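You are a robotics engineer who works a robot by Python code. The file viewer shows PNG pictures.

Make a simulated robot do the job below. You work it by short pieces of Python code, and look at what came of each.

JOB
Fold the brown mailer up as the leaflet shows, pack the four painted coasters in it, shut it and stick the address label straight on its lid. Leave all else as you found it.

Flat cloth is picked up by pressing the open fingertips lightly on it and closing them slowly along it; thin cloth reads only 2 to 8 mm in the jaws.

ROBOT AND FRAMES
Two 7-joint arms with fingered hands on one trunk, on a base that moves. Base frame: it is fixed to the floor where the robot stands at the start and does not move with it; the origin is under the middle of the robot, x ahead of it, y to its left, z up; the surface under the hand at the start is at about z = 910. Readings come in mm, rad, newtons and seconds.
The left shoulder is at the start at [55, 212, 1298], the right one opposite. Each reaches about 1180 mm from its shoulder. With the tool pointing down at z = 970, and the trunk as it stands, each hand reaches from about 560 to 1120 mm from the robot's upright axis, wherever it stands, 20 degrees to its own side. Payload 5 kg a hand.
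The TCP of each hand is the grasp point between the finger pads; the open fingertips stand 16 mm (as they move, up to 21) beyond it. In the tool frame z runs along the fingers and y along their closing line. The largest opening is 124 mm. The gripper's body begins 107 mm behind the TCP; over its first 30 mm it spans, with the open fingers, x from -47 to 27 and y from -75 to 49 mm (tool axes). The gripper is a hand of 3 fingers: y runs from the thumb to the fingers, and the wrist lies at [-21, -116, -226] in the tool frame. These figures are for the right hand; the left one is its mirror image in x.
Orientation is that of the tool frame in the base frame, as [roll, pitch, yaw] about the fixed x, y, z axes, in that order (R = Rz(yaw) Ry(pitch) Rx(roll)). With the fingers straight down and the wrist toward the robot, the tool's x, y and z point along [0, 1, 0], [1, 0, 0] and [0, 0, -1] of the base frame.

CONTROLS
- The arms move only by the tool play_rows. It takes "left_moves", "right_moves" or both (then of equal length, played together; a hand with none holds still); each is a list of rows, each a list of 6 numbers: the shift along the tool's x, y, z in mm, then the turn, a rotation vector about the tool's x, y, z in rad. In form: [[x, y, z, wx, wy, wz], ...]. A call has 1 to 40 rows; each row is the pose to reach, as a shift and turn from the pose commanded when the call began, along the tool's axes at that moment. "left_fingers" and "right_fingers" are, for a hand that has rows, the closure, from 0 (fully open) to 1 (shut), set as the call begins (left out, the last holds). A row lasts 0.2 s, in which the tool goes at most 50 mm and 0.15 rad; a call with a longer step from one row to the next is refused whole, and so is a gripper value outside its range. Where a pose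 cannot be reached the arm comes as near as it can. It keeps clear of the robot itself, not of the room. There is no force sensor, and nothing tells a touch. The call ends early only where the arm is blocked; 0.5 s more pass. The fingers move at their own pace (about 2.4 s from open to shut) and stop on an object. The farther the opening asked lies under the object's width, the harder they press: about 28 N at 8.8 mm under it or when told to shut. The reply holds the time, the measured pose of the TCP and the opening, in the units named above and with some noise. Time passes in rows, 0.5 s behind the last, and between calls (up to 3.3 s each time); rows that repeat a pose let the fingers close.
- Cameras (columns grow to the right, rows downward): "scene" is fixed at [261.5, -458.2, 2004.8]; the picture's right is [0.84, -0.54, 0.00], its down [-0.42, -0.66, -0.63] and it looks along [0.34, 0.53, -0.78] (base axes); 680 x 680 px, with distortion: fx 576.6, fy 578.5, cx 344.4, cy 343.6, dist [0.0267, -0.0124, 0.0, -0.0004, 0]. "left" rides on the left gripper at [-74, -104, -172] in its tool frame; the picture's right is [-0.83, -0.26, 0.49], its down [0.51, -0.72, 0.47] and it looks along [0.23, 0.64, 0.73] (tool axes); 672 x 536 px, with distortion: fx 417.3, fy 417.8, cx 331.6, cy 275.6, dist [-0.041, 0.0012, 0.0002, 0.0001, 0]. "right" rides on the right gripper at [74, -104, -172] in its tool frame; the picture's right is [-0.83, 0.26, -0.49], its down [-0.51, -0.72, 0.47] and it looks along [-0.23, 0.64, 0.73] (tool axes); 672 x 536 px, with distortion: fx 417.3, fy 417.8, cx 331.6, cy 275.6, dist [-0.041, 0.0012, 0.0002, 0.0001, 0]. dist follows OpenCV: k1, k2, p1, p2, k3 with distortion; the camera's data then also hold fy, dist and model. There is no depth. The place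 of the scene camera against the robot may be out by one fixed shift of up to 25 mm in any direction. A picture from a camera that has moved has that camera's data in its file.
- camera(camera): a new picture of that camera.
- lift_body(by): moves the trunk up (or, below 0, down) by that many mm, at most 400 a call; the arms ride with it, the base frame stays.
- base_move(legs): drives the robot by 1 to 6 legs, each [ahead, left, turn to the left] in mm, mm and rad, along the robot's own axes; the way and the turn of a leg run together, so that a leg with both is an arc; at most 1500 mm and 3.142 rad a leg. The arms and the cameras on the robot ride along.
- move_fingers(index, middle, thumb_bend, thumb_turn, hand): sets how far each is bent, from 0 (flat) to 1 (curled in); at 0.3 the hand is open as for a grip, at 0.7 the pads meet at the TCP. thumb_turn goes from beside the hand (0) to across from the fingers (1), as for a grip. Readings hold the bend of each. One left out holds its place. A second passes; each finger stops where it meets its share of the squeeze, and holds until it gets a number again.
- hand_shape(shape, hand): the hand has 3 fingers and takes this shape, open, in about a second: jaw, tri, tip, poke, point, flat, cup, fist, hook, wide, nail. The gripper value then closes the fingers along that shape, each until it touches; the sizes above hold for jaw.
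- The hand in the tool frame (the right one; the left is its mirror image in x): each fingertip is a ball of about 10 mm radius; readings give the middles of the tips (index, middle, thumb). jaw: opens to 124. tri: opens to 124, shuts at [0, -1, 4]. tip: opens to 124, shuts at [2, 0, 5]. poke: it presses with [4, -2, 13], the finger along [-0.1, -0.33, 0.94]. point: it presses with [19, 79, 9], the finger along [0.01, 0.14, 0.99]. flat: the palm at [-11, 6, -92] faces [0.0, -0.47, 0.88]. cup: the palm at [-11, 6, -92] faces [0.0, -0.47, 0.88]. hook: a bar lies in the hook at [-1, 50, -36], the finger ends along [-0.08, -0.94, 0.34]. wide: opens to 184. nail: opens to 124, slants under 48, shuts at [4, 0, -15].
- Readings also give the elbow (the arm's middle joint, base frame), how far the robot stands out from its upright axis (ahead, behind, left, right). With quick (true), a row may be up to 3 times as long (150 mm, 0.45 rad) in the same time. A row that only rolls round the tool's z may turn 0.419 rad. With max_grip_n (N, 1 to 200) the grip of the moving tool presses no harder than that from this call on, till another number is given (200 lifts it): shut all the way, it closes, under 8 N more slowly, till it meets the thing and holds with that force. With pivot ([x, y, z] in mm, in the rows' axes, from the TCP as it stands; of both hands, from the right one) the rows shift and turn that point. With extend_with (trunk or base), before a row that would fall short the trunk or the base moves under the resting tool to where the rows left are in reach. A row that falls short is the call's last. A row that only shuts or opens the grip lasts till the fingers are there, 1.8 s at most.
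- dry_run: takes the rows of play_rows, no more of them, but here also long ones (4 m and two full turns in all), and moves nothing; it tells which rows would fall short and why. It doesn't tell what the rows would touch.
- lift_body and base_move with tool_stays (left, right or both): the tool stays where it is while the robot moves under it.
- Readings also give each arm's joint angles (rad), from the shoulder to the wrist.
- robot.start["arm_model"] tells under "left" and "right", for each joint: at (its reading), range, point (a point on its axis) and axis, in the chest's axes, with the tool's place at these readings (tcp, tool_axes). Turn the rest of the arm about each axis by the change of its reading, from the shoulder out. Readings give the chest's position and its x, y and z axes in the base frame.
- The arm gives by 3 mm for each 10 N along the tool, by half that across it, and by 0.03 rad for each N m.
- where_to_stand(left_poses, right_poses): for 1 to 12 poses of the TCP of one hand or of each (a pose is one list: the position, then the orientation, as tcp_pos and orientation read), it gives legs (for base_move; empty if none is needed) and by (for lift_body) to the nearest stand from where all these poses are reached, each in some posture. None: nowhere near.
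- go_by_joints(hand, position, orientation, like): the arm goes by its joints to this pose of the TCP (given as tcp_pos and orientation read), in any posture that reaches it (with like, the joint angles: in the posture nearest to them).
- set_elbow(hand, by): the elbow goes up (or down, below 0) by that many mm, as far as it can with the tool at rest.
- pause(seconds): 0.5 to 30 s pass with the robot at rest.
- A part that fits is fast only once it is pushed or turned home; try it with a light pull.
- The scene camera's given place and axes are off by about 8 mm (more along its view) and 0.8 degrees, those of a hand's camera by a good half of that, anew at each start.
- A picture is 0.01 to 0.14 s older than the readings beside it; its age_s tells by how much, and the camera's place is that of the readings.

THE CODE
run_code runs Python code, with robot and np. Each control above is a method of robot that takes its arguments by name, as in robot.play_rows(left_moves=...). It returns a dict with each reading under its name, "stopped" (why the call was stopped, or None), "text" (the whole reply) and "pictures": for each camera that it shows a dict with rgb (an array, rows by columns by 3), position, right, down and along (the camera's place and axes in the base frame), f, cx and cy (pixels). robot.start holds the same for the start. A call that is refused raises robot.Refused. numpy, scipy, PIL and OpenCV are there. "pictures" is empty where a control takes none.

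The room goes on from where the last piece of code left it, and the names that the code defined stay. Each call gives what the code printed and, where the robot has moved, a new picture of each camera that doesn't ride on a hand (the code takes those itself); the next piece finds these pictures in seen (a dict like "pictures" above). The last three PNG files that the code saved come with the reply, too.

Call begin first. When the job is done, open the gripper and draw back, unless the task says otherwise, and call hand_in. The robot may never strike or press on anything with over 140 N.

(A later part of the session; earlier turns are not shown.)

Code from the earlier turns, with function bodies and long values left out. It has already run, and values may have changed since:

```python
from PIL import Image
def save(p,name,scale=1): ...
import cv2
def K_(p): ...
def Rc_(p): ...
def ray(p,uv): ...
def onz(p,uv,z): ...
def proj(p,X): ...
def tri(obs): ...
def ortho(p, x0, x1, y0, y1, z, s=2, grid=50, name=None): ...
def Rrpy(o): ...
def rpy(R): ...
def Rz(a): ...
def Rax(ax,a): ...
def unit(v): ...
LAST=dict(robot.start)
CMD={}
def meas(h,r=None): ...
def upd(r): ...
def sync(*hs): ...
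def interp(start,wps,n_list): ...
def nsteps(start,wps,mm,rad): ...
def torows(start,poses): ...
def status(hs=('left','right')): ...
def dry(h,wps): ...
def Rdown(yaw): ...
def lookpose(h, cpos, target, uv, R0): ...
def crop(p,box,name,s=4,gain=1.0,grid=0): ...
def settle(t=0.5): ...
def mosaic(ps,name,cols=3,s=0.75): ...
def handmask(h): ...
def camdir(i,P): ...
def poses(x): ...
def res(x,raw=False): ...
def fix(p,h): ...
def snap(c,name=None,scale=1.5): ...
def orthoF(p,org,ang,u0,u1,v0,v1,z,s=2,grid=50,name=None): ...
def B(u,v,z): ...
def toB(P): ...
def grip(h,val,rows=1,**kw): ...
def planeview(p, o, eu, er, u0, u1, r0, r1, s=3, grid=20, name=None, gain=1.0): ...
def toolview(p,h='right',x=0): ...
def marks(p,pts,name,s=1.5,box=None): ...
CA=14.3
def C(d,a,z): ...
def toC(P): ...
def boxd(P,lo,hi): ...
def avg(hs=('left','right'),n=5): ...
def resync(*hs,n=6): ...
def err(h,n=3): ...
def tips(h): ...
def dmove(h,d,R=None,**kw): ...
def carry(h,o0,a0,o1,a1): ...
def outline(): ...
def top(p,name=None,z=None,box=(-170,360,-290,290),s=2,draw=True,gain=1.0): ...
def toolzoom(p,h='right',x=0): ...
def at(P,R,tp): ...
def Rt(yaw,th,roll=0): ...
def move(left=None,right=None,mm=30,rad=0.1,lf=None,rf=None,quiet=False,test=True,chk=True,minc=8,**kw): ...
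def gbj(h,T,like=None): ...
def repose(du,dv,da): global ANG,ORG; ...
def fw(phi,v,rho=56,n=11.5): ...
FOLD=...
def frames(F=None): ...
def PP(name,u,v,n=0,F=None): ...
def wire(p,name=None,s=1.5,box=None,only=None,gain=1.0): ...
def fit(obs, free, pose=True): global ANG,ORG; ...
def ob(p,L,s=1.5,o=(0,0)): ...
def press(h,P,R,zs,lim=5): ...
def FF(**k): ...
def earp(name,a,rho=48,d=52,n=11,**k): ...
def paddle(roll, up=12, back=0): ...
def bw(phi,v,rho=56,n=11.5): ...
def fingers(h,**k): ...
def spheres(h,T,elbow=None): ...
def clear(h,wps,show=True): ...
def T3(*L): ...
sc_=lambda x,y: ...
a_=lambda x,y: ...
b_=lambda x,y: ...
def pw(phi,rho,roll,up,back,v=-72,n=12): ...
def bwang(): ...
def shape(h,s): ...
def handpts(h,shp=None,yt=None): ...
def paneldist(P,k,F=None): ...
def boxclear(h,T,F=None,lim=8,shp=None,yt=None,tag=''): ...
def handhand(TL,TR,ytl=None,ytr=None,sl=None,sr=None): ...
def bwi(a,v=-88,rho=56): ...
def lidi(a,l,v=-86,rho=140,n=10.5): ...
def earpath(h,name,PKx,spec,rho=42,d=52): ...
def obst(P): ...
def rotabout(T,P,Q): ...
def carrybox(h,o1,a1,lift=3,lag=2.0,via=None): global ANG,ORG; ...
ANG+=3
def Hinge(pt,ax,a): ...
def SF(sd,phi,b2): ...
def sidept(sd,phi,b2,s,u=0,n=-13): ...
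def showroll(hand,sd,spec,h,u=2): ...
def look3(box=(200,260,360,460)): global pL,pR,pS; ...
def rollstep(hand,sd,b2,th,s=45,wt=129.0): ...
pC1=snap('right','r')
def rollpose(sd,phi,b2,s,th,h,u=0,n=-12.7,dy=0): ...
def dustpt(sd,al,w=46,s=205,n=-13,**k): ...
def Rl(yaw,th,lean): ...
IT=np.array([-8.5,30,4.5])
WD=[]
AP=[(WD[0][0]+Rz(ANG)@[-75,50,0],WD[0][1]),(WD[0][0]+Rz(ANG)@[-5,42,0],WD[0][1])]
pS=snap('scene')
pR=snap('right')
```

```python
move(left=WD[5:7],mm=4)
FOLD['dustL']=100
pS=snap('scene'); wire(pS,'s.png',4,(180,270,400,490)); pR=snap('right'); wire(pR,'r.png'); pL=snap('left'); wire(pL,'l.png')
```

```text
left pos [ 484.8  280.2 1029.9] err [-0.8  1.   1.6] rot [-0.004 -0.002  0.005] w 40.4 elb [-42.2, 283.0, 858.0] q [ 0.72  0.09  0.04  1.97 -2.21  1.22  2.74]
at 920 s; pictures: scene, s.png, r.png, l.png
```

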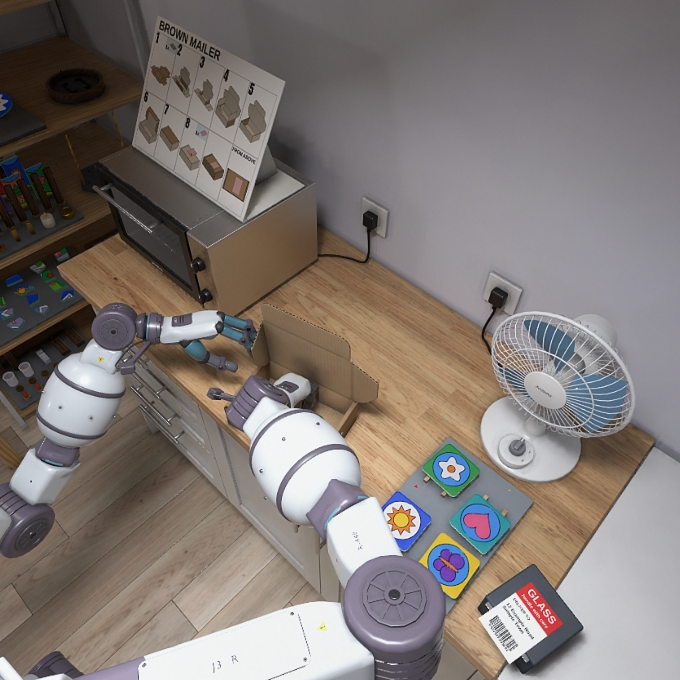

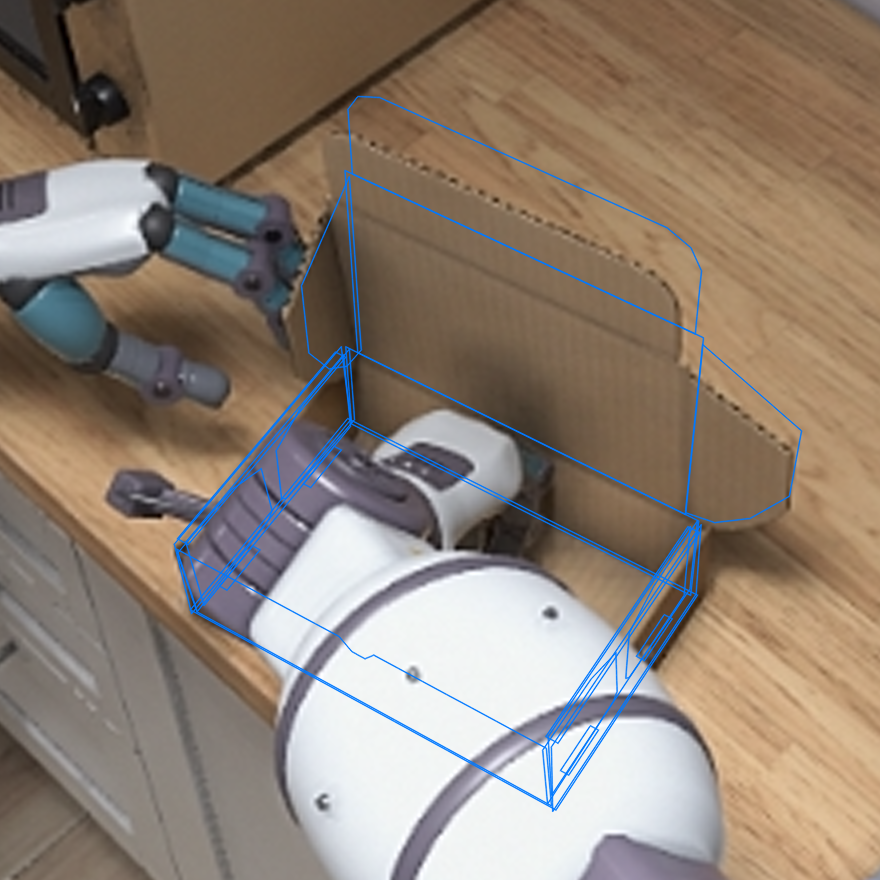

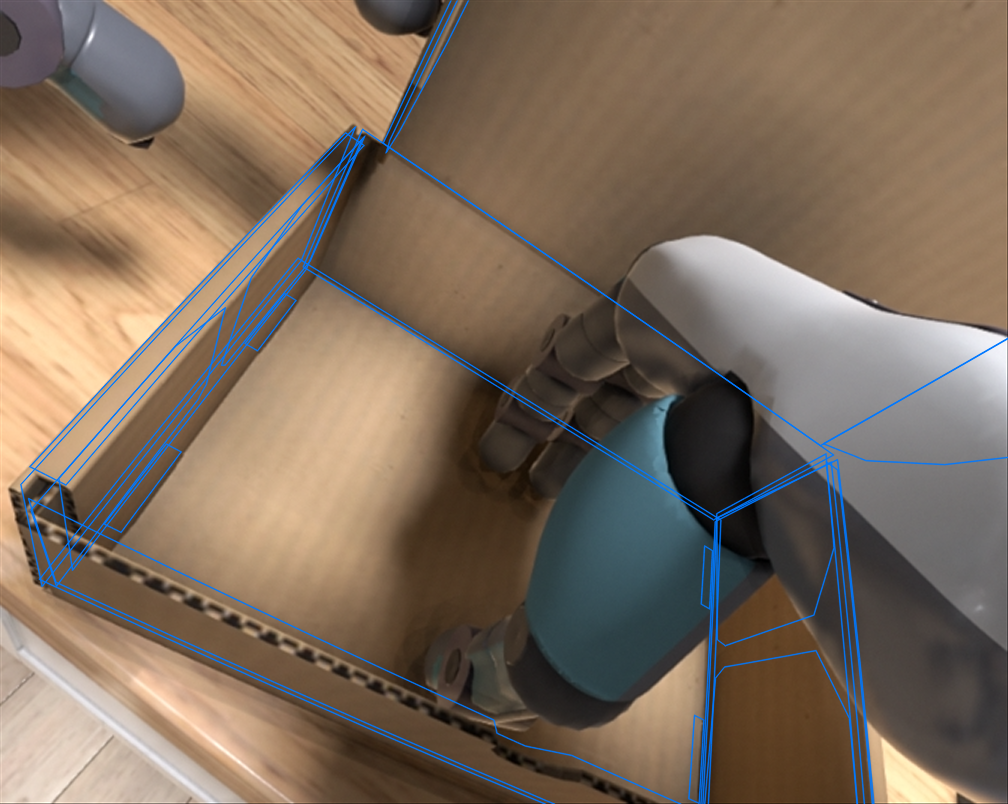

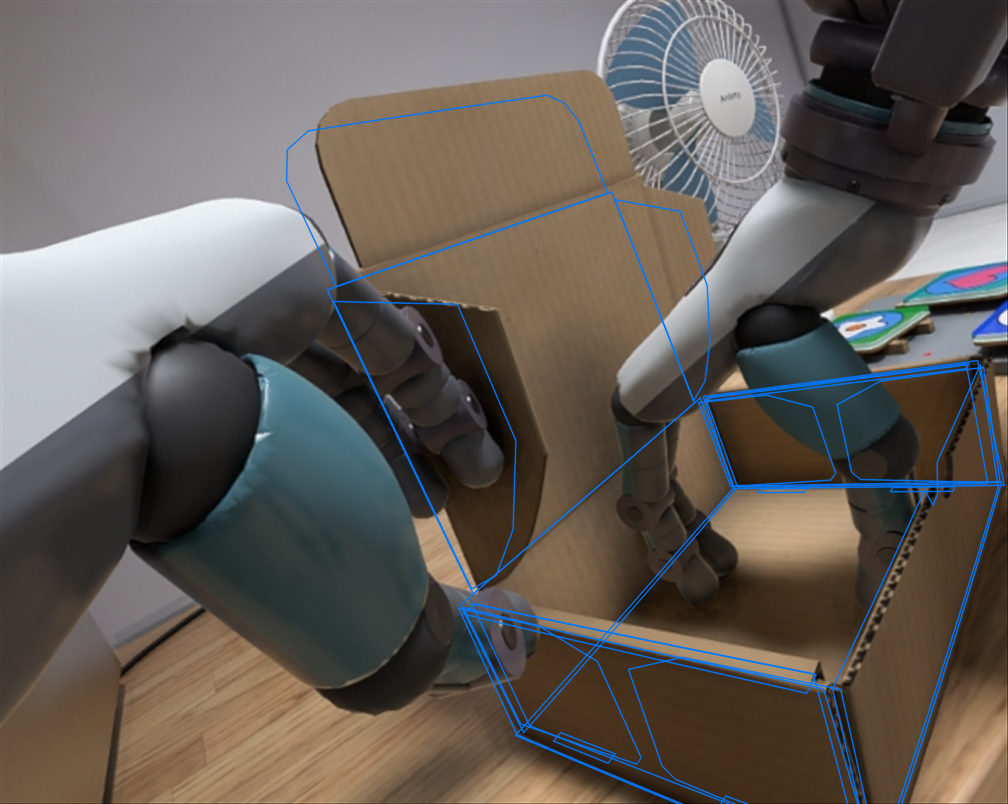

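```python
move(left=WD[7:],mm=3)
FOLD['dustL']=142
pL=snap('left'); wire(pL,'l0.png')
settle(2)
move(left=WD[8:4:-1]+[(WD[5][0]+Rz(ANG)@[-25,40,10],WD[5][1])],mm=8)
FOLD['dustL']=92
pS=snap('scene'); wire(pS,'s.png',4,(180,270,400,490)); pL=snap('left'); wire(pL,'l.png'); pR=snap('right')
```

```text
left pos [ 505.8  248.2 1026.3] err [-1.6 -0.6  0.4] rot [-0.001  0.     0.   ] w 40.5 elb [-67.5, 206.6, 830.7] q [ 0.61 -0.04 -0.08  2.08 -2.68  0.96  2.88]
 left pos [ 439.9  319.5 1040.5] err [-0.  -0.1  0.3] rot [-0.002 -0.003  0.004] w 41.2 elb [-75.0, 370.6, 871.3] q [ 0.72  0.28  0.02  2.02 -2.1   1.25  2.88]
at 929 s; pictures: scene, l0.png, s.png, l.png
```

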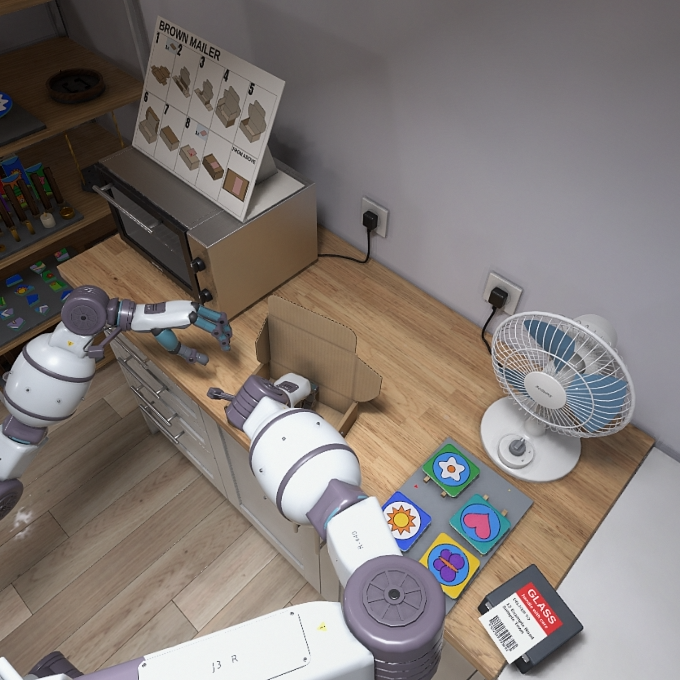

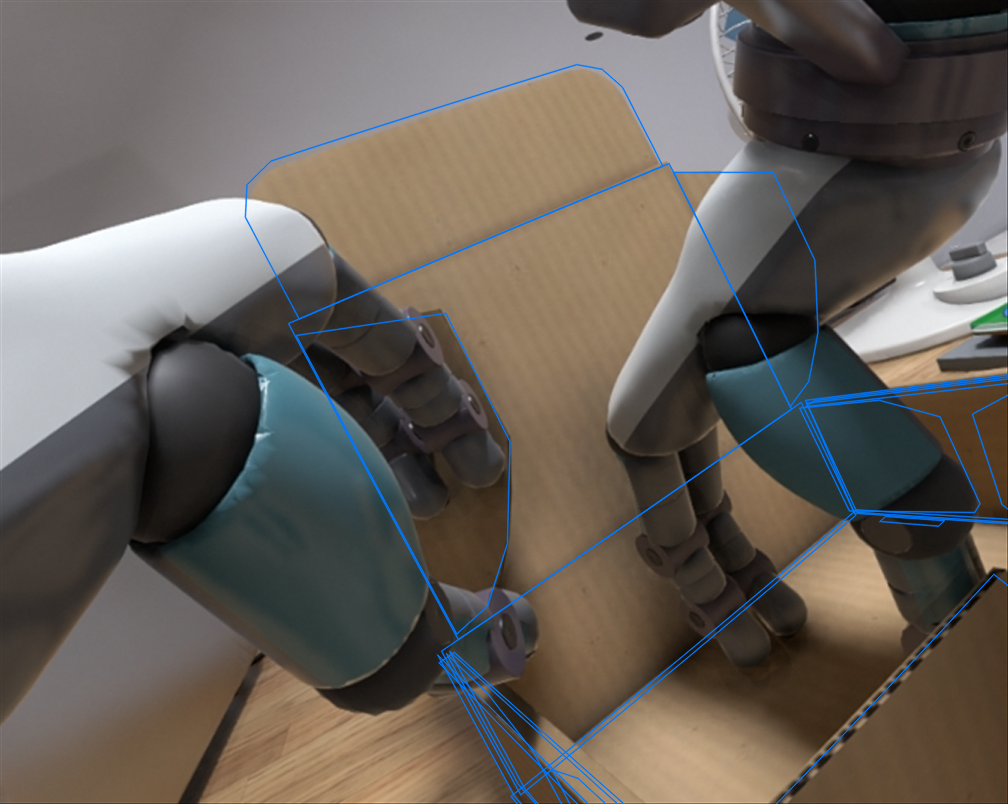

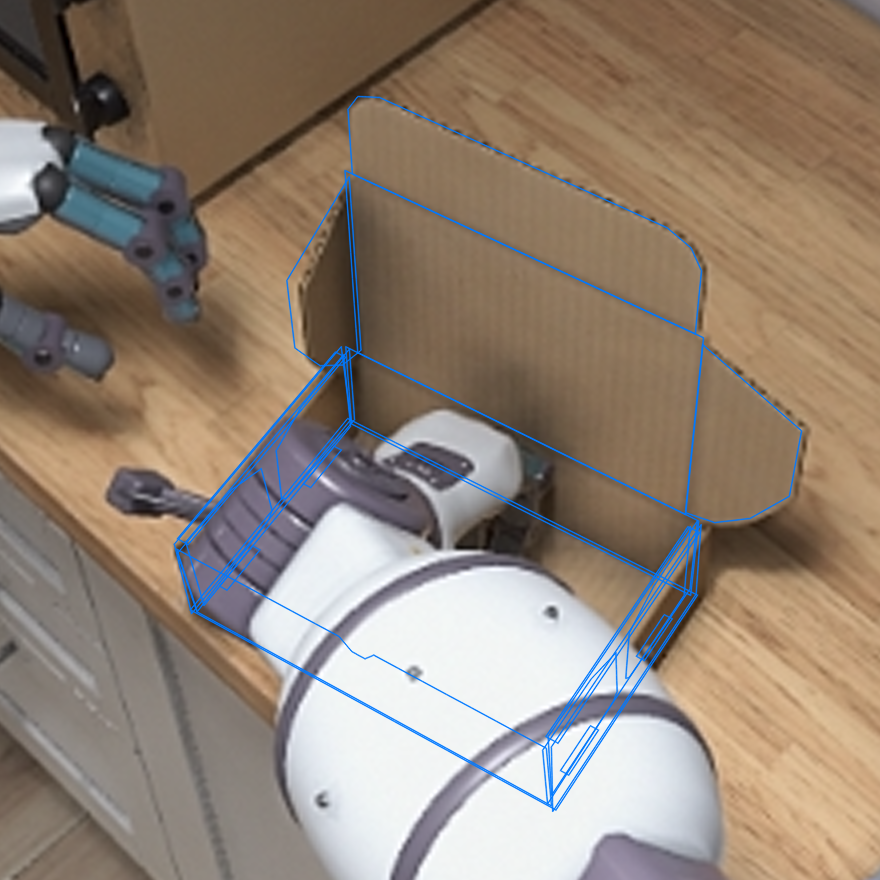

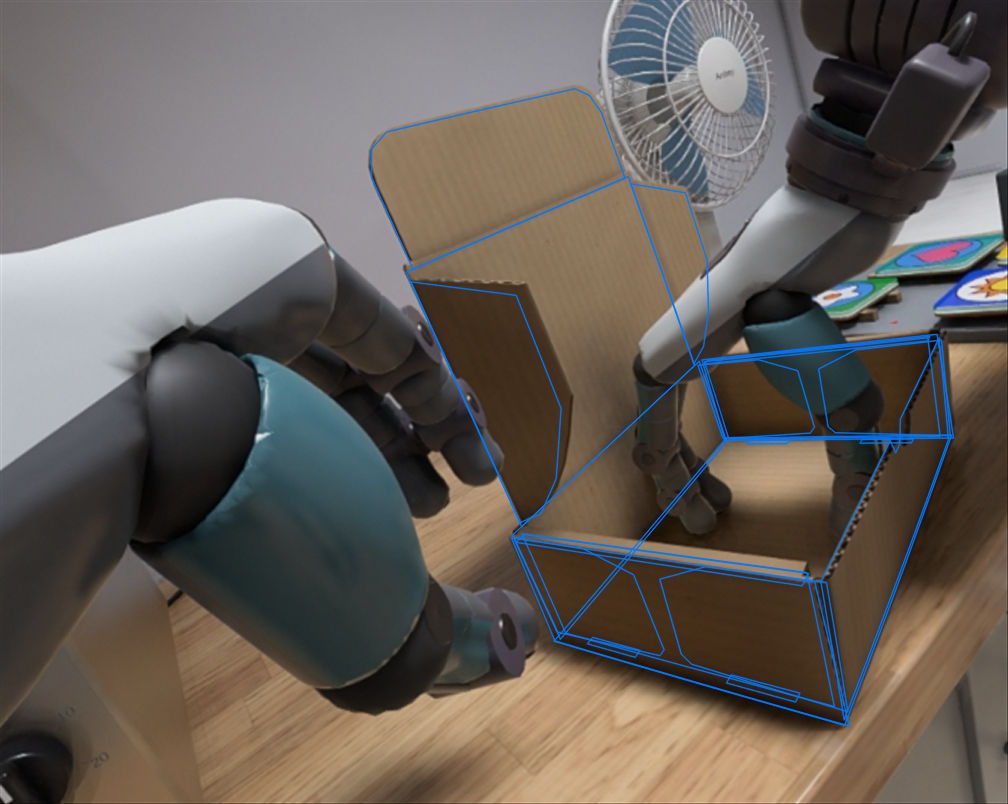

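```python
FOLD['dustL']=101
move(right=[(B(-6,0,938),Rt(0,0)),(B(-14,0,952),Rt(0,0)),(B(-22,-5,1020),Rt(0,0)),(B(-70,-40,1090),Rt(0,0)),(C(500,-250,1110),Rdown(CA+20))],mm=20)
Tsafe=(C(330,290,1130),Rt(-45,22))
move(left=[(CMD['left'][0]+Rz(ANG)@[-70,50,40],Rt(-45,28)),Tsafe],mm=25)
try:
    gbj('left',Tsafe,like=[2.3,1.0,-2.09,2.2,1.1,-0.6,0.72])
except robot.Refused as e: print(e)
pC2=snap('right','r')
```

```text
right pos [ 546.9 -120.1 1108.3] err [ 0.6 -1.3 -1.7] rot [ 0.006  0.001 -0.005] w 62.4 elb [245.4, -586.3, 1326.8] q [ 2.18  1.3  -1.74  2.09  1.28 -1.04  0.64]
 left pos [ 247.8  360.4 1131.5] err [-0.3 -2.1  1.5] rot [ 0.    -0.002 -0.003] w 41.2 elb [-81.9, 400.2, 882.6] q [ 0.75  0.33  0.31  2.45 -2.1   1.83  3.01]
 None
left pos [ 248.   362.9 1131.8] err [-0.1  0.4  1.8] rot [ 0.004 -0.002  0.005] w 41.2 elb [-319.6, 645.9, 1298.3] q [ 2.14  1.54 -1.76  2.45  1.16 -0.59  0.48]
at 945 s; pictures: scene, r.png
```

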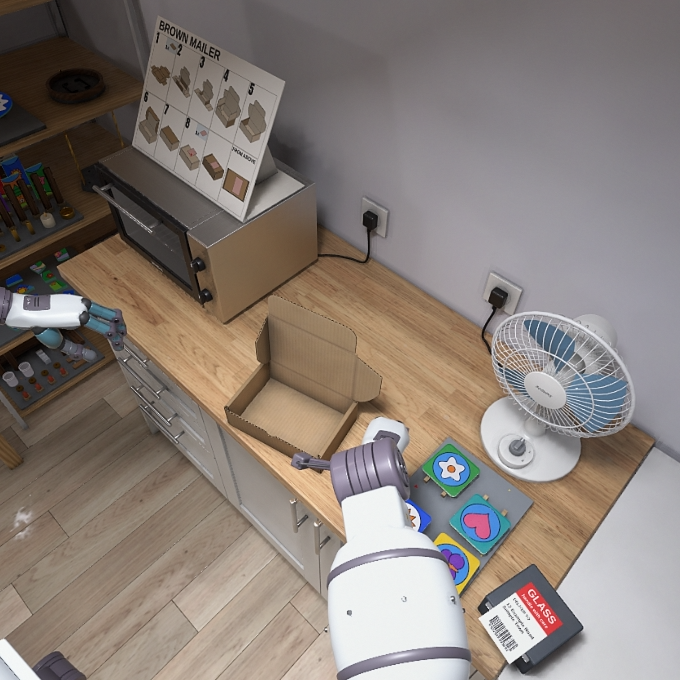

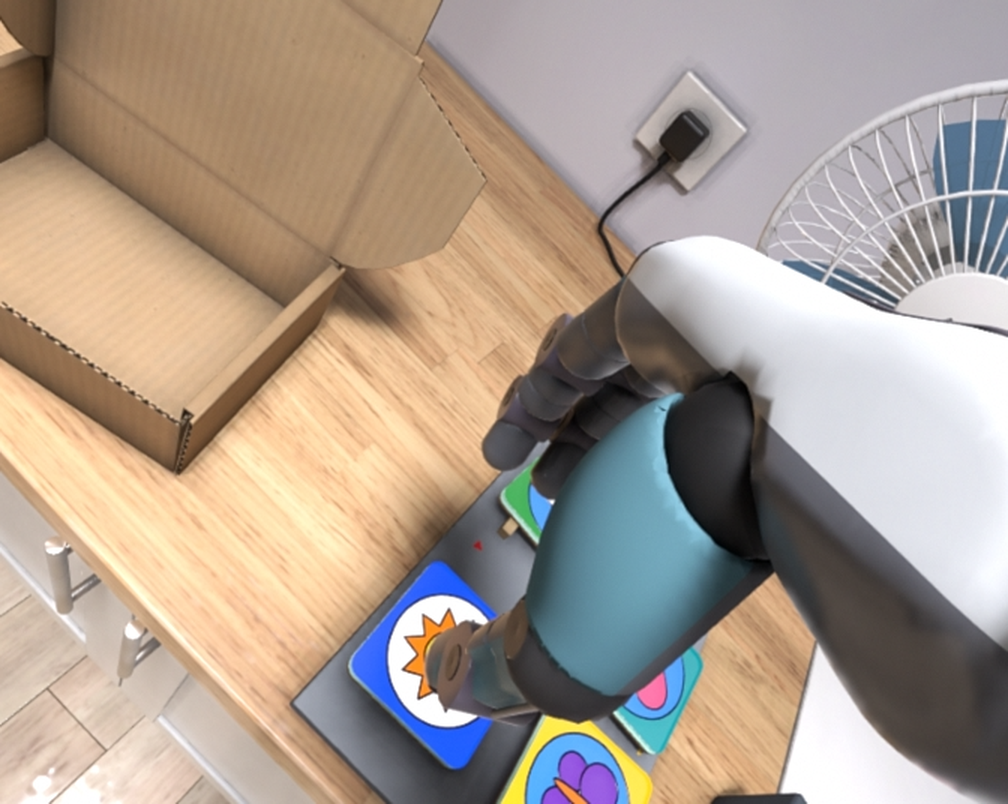

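```python
TR=(C(600,-440,1075),Rdown(CA+60)@Rax([1,0,0],-5))
clear('right',[TR])
move(right=[TR],mm=30); pC3=snap('right','r3')
```

```text
clear right {'oven': (576, 13), 'leaf': (595, 5), 'fan': (131, 14), 'counter': (229, 6), 'mat': (196, 6), 'wall': (392, 14), 'disp': (61, 15), 'other': 502} (502, 1, 5)
 right pos [ 689.7 -278.6 1074.1] err [-0.4 -0.4 -0.9] rot [ 0.001 -0.004 -0.002] w 62.4 elb [257.8, -574.5, 1301.9] q [ 2.02  1.26 -1.68  1.36  2.21 -1.08 -1.01]
at 947 s; pictures: scene, r3.png
```

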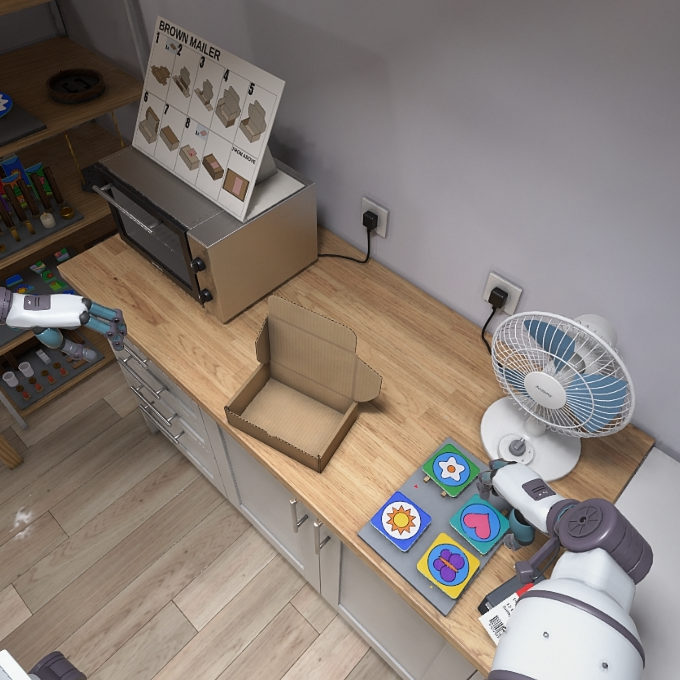

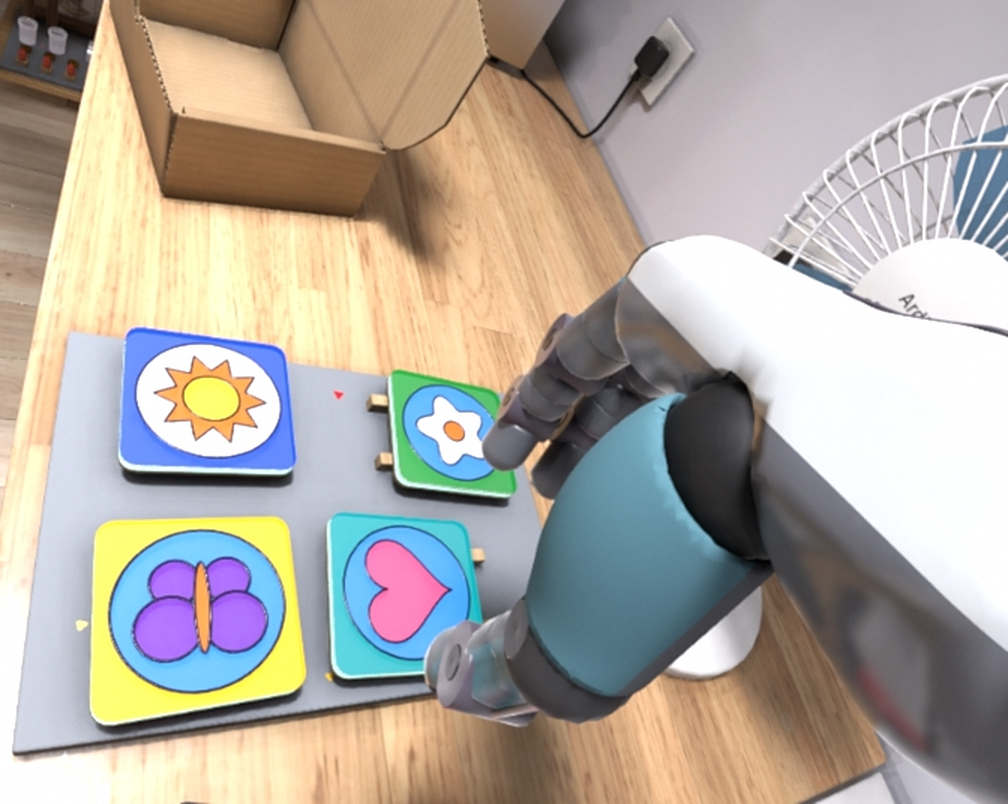

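```python
pS=snap('scene')
def T3(L): 
    X,r=tri([(p,np.array(px)/s) for p,px,s in L]); return toC(X).round(1),np.round(r,1)
print('sun',T3([(pC1,(202,528),1.5),(pC3,(211,399),1.5),(pS,(401.3,519.5),1)]))
print('flower',T3([(pC1,(417,449),1.5),(pC3,(454,431),1.5),(pS,(451,468),1)]))
print('bfly top',T3([(pC1,(279,689),1.5),(pC3,(201,563),1.5)]))
print('heart dot red',T3([(pC1,(299,457),1.5),(pC3,(338,395),1.5),(pC2,(478,546),1.5)]))
print('mat corner',T3([(pC1,(20,517),1.5),(pC3,(71,333),1.5),(pC2,(291,703),1.5)]))
print('stick',T3([(pC1,(333,450),1.5),(pC3,(370,400),1.5)]))
crop(pC3,(60,200,380,490),'a.png',3)
orthoF(pC3,np.zeros(3),CA,450,770,-510,-220,935,3,50,'b.png');
orthoF(pC1,np.zeros(3),CA,450,770,-510,-220,935,3,50,'c.png');
```

```text
sun (array([ 531.1, -301.3,  940.9]), array([0.6, 0.5, 0.8]))
flower (array([ 684.7, -305.8,  938.2]), array([0.5, 0.2, 0.3]))
bfly top (array([ 525.9, -394.3,  939.6]), array([0., 0.]))
heart dot red (array([ 611.6, -276.1,  923.8]), array([0.9, 0.4, 0.7]))
mat corner (array([ 461.6, -253.2,  920.3]), array([0.9, 0.5, 1. ]))
stick (array([ 631.2, -281.6,  929.7]), array([0.3, 0.3]))
at 947 s; pictures: a.png, b.png, c.png
```

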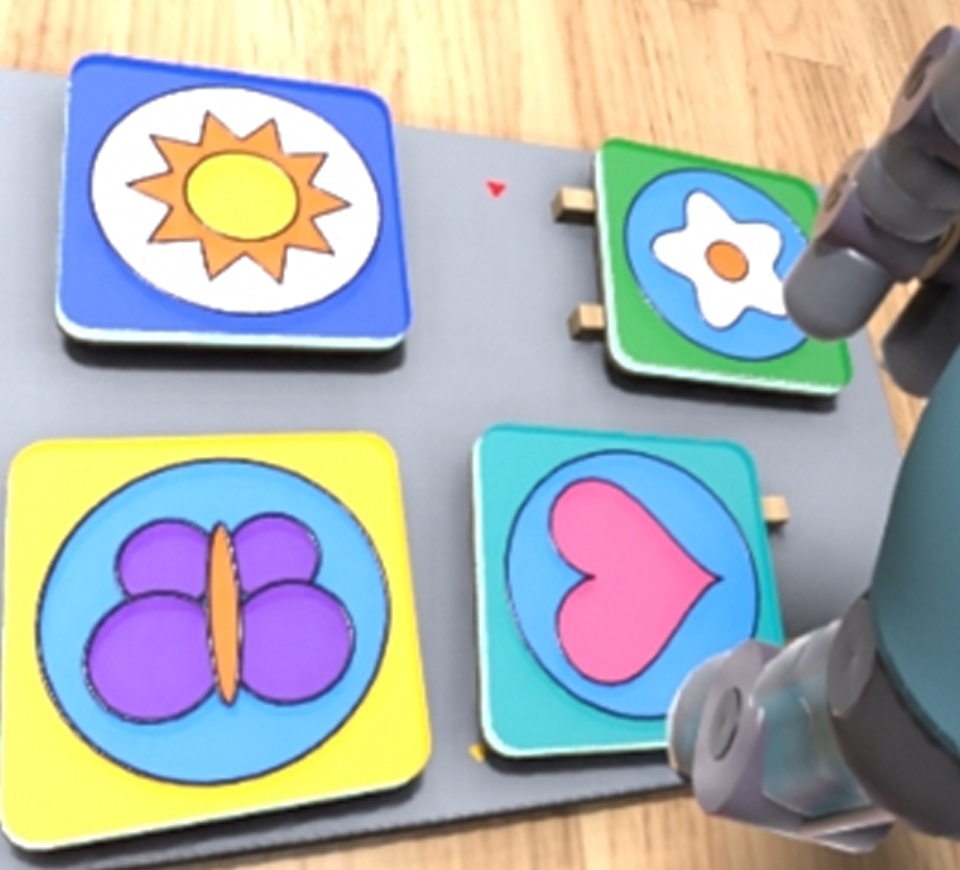

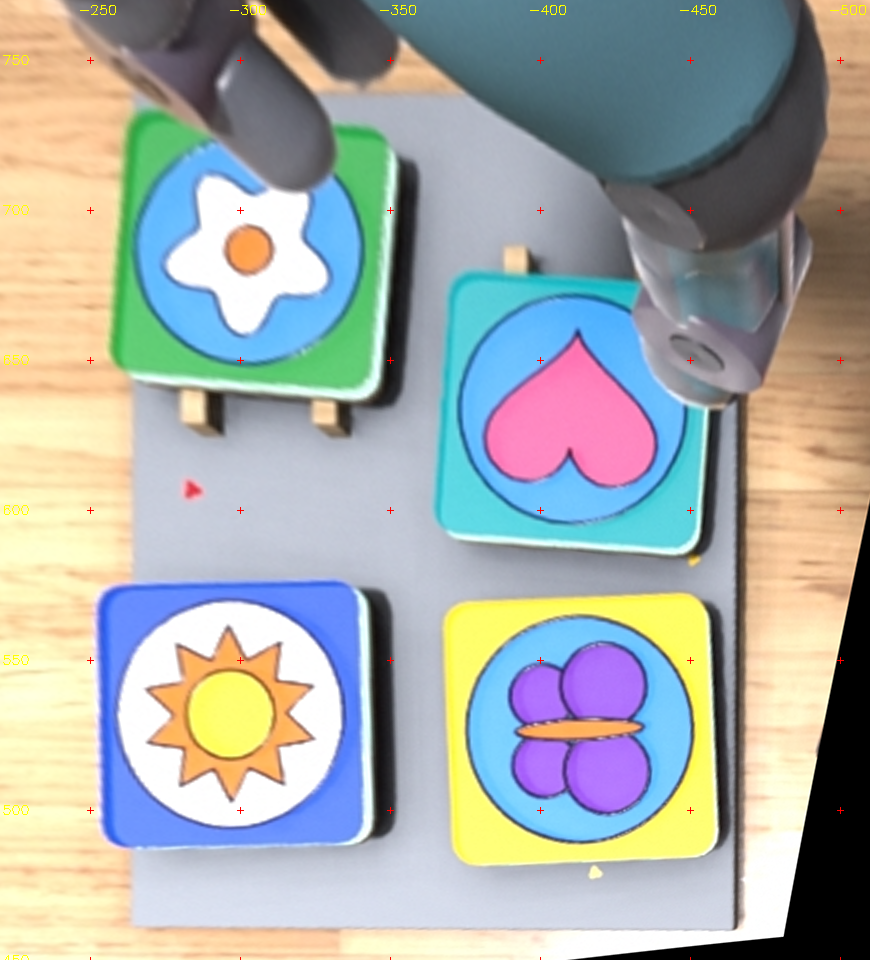

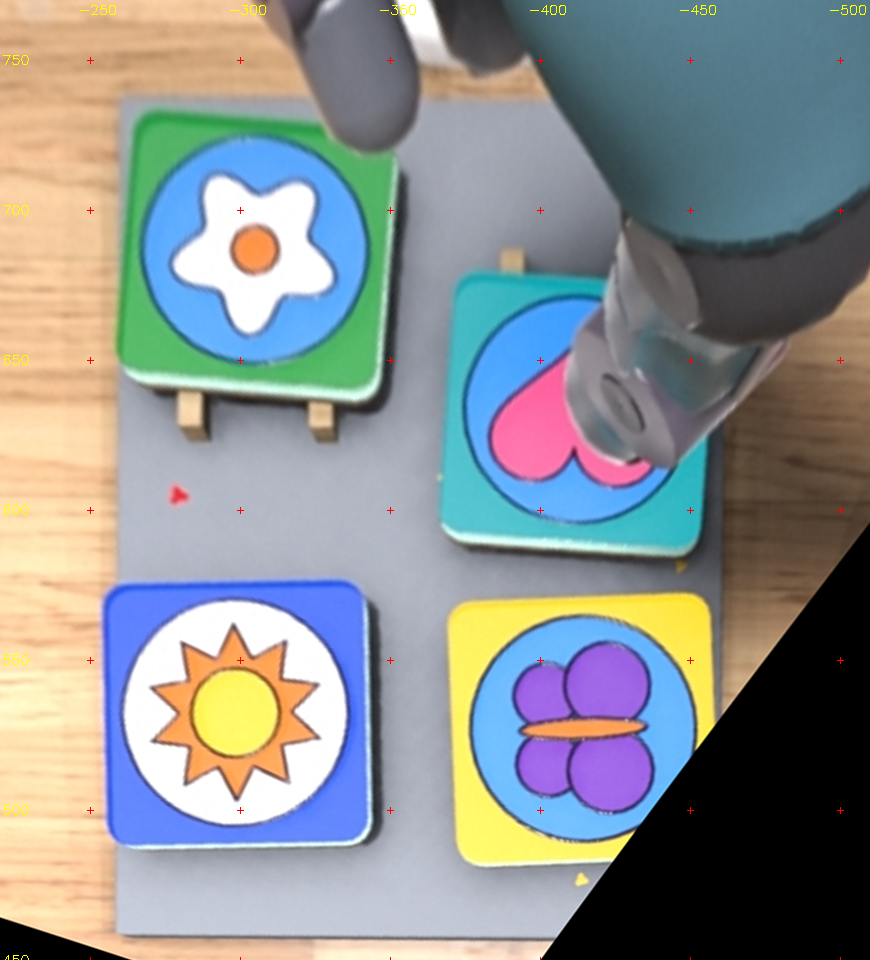

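```python
ZC=939.5
CO={'sun':(531,-301,1.2),'bfly':(527,-415,2.2),'heart':(632,-413,-4),'flower':(685,-306,-5)}
def cosq(k,half=43.5):
    d,a,r=CO[k]; return [C(d,a,ZC)+Rz(CA+r)@[x*half,y*half,0] for x,y in ((1,1),(1,-1),(-1,-1),(-1,1))]
ims=[]
for p in (pC3,pC1):
    im=orthoF(p,np.zeros(3),CA,470,745,-475,-240,ZC,3.5,0)
    for k in CO:
        q=np.array([[( -240-toC(X)[1])*3.5,(745-toC(X)[0])*3.5] for X in cosq(k)])
        cv2.polylines(im,[np.round(q*8).astype(np.int32)],True,(255,0,0),1,cv2.LINE_AA,3)
    ims.append(im)
Image.fromarray(ims[0]).save('a.png'); Image.fromarray(ims[1]).save('b.png')
G={'sun':0,'flower':0,'bfly':90,'heart':90}
def gpose(k,z=941.5):
    d,a,r=CO[k]; return (C(d,a,z),Rdown(CA+r+G[k]))
for k in G:
    T=gpose(k); U=(T[0]+[0,0,120],T[1]); print(k); 
    P,rs=spheres('right',T); print({kk:round(float((dd-rs)[:8].min())) for kk,dd in obst(P).items() if kk in('fan','disp')})
    r=robot.dry_run(right_moves=torows(CMD['right'],[U,T])); print(r['text'][:300])
T=(B(8,0,925),Rt(85,0)); r=robot.dry_run(right_moves=torows(CMD['right'],[(T[0]+[0,0,150],T[1]),T])); print(r['text'][:300])
for z in (925,950,1000,1060): boxclear('right',(B(8,0,z),Rt(85,0)),yt=58,lim=15,tag=z)
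```

```text
sun
{'fan': 192, 'disp': 159}
every row is in reach
right fingertips at the last pose, as now bent (base frame): [[626.0, -142.0, 935.0], [632.0, -165.0, 935.0], [548.0, -172.0, 936.0]]
flower
{'fan': 49, 'disp': 165}
every row is in reach
right fingertips at the last pose, as now bent (base frame): [[778.0, -113.0, 935.0], [782.0, -137.0, 935.0], [698.0, -134.0, 936.0]]
bfly
{'fan': 163, 'disp': 33}
every row is in reach
right fingertips at the last pose, as now bent (base frame): [[593.0, -235.0, 935.0], [616.0, -228.0, 935.0], [624.0, -312.0, 936.0]]
heart
{'fan': 75, 'disp': 35}
every row is in reach
right fingertips at the last pose, as now bent (base frame): [[699.0, -206.0, 935.0], [722.0, -201.0, 935.0], [721.0, -286.0, 936.0]]
every row is in reach
right fingertips at the last pose, as now bent (base frame): [[512.0, 192.0, 919.0], [534.0, 201.0, 919.0], [551.0, 118.0, 920.0]]
925 [('base', 'tipM', -3), ('base', 'tipI', -3), ('lid', 'wrist', 6), ('tuck', 'wrist', 3), ('dustR', 'wrist', 8)]
950 [('tuck', 'wrist', 4)]
1000 [('dustL', 'pipM', 13)]
1060 [('dustL', 'pipM', 12), ('dustL', 'dipM', 12)]
at 947 s; pictures: scene, a.png, b.png
```

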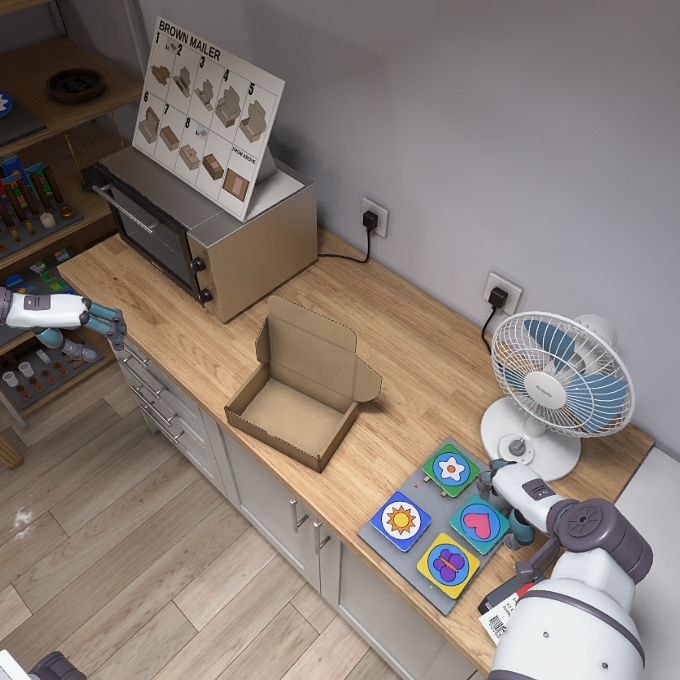

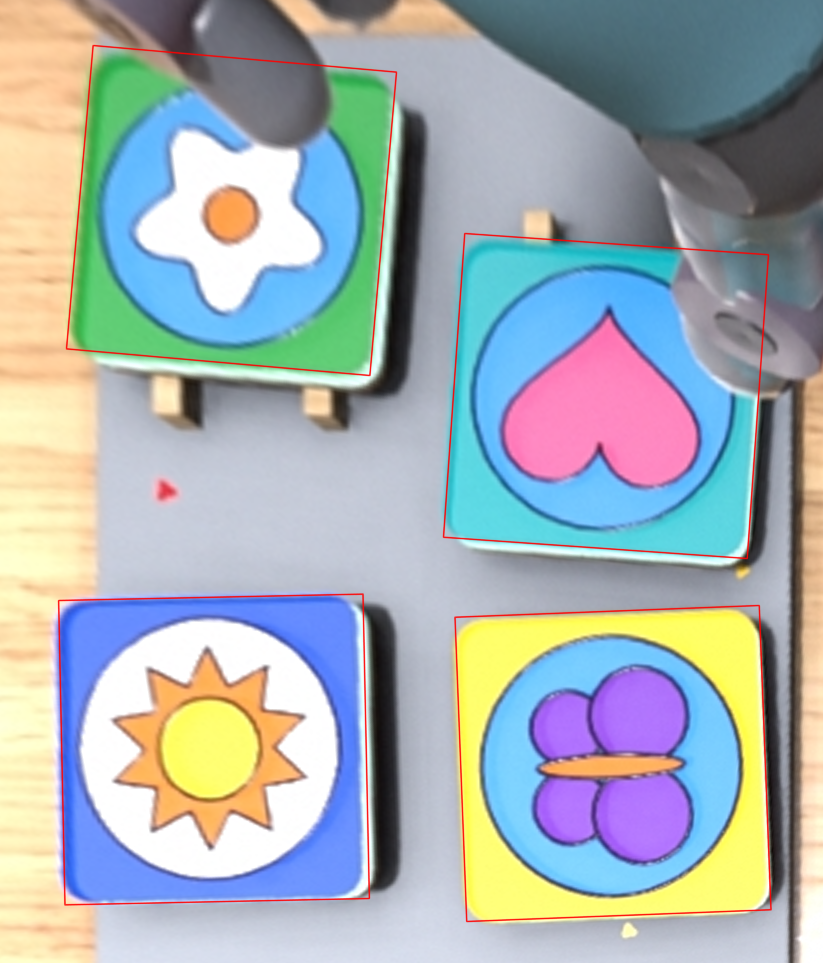

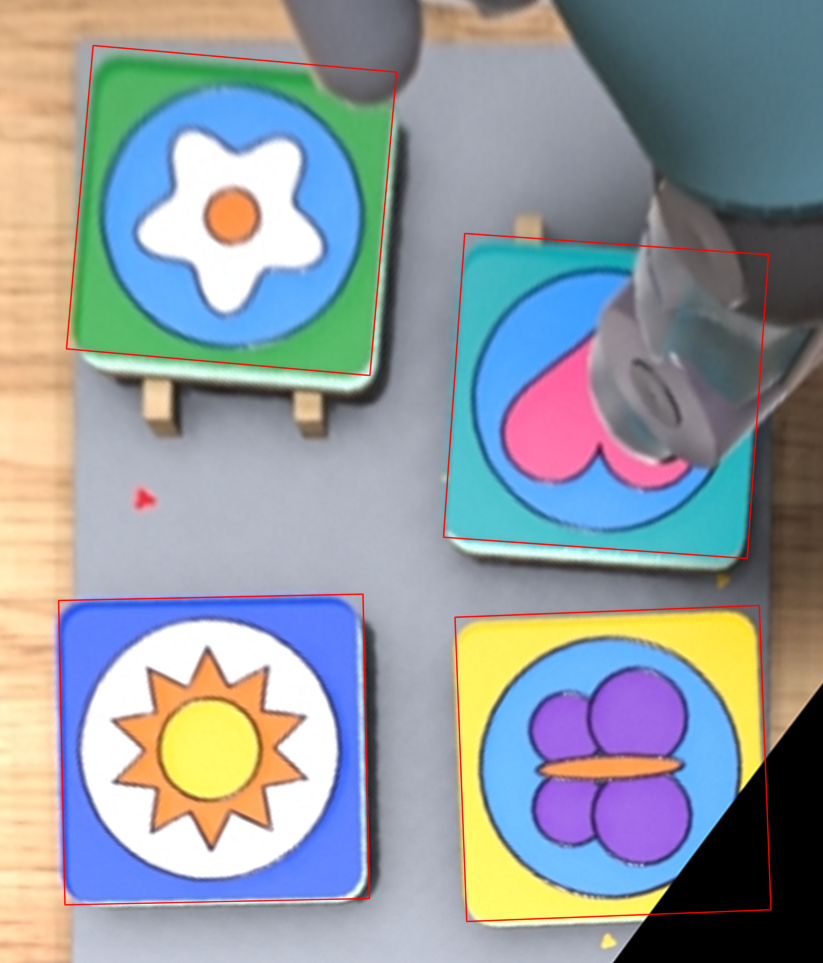

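```python
CO={'sun':(531,-300.3,1.2),'bfly':(526,-414.8,2.2),'heart':(631,-412.5,-4),'flower':(684,-306,-5)}
def gpose(k,z=941.5):
    d,a,r=CO[k]; R=Rdown(CA+r+G[k]); return (C(d,a,z)+R@[1.5,0,0],R)
T=gpose('sun')
move(right=[(C(570,-370,1080),Rdown(CA+30)),(T[0]+[0,0,70],T[1])],mm=25,rf=0.16)
move(right=[(T[0]+[0,0,20],T[1])],mm=10)
def tipsC(h): return [toC(meas(h)[0]+meas(h)[1]@np.array(t)).round(1).tolist() for t in LAST[h+'_fingertips']]
print(tipsC('right'),LAST['right_gripper_width'])
move(right=[T],mm=5,minc=2); print(tipsC('right'))
pR=snap('right','r'); pS=snap('scene'); crop(pS,(330,420,520,620),'s.png',4);
```

```text
right pos [ 589.8 -157.1 1008.4] err [ 1.5  1.3 -3.1] rot [ 0.003  0.    -0.005] w 104.5 elb [254.0, -581.4, 1310.0] q [ 2.06  1.27 -1.85  2.02  0.98 -1.01  1.04]
 right pos [ 588.6 -157.3  960.1] err [ 0.3  1.1 -1.4] rot [ 0.001 -0.    -0.004] w 104.5 elb [260.9, -575.2, 1298.7] q [ 2.07  1.26 -1.94  2.01  0.9  -0.94  1.1 ]
[[592.5, -289.0, 955.4], [592.8, -312.6, 955.5], [468.7, -299.1, 956.3]] 104.5
 right pos [ 588.2 -158.4  939.2] err [-0.1 -0.  -2.3] rot [ 0.001 -0.    -0.004] w 104.5 elb [262.0, -575.8, 1291.8] q [ 2.03  1.25 -1.94  2.    0.86 -0.92  1.12]
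[[591.8, -290.0, 934.5], [592.1, -313.6, 934.6], [468.1, -300.1, 935.4]]
at 953 s; pictures: scene, r.png, s.png
```

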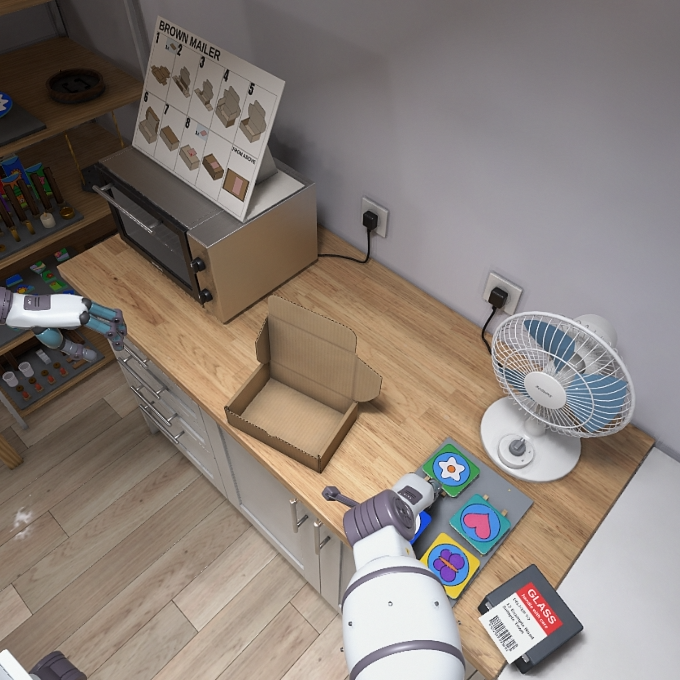

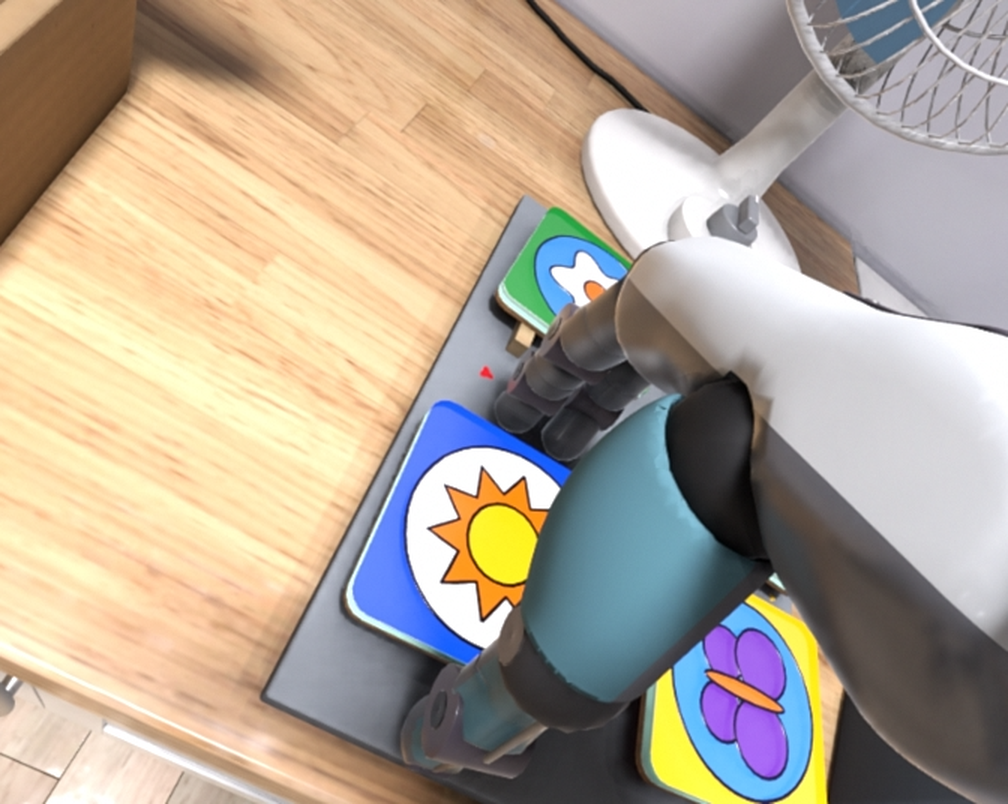

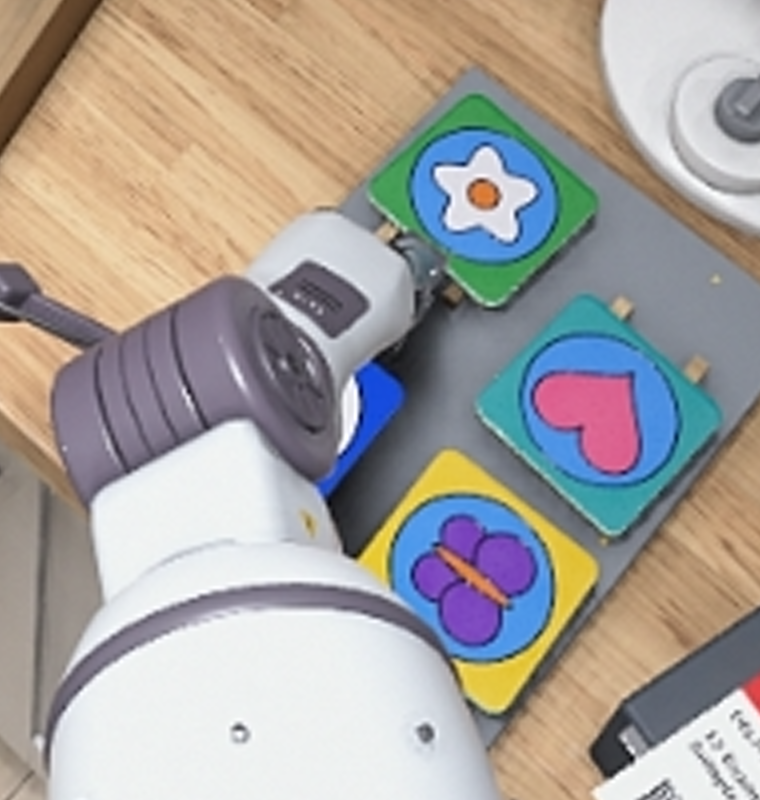

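```python
move(right=[gpose('sun',943.5)],mm=3,minc=2,quiet=True)
grip('right',0.5,rows=5,max_grip_n=12); settle(0.5); print(tipsC('right'),LAST['right_gripper_width']); status(['right'])
ZG=meas('right')[0][2]
dmove('right',[0,0,15],mm=4,minc=2); dmove('right',[0,0,60],mm=12)
print(LAST['right_gripper_width'],LAST['right_fingertips'])
pR=snap('right','r'); pS=snap('scene'); crop(pS,(330,420,520,620),'s.png',4);
```

```text
grip 0.5 [[8.2, 49.2, 4.9], [-15.8, 49.5, 5.0], [-0.2, -51.0, 4.1]] [0.44, 0.44, 0.44, 0.99] 80.2 None
[[580.6, -290.1, 937.1], [581.3, -314.1, 937.0], [480.6, -300.2, 937.9]] 80.2
right pos [ 589.  -158.6  942. ] err [ 0.7 -0.2 -1.5] rot [ 0.001 -0.    -0.004] w 80.2 elb [265.1, -572.0, 1291.2] q [ 2.03  1.25 -1.94  2.    0.87 -0.92  1.12]
 right pos [ 588.1 -158.2  957.2] err [-0.2  0.2 -1.3] rot [ 0.003  0.    -0.004] w 80.2 elb [262.1, -578.5, 1295.9] q [ 2.05  1.26 -1.92  2.01  0.9  -0.94  1.1 ]
 right pos [ 587.2 -158.2 1016.2] err [-1.1  0.2 -2.3] rot [ 0.001 -0.    -0.004] w 80.2 elb [254.6, -583.3, 1310.7] q [ 2.08  1.28 -1.85  2.03  0.99 -1.02  1.03]
80.2 [[8.2, 49.2, 4.9], [-15.8, 49.5, 5.0], [-0.2, -51.0, 4.1]]
at 958 s; pictures: scene, r.png, s.png
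```

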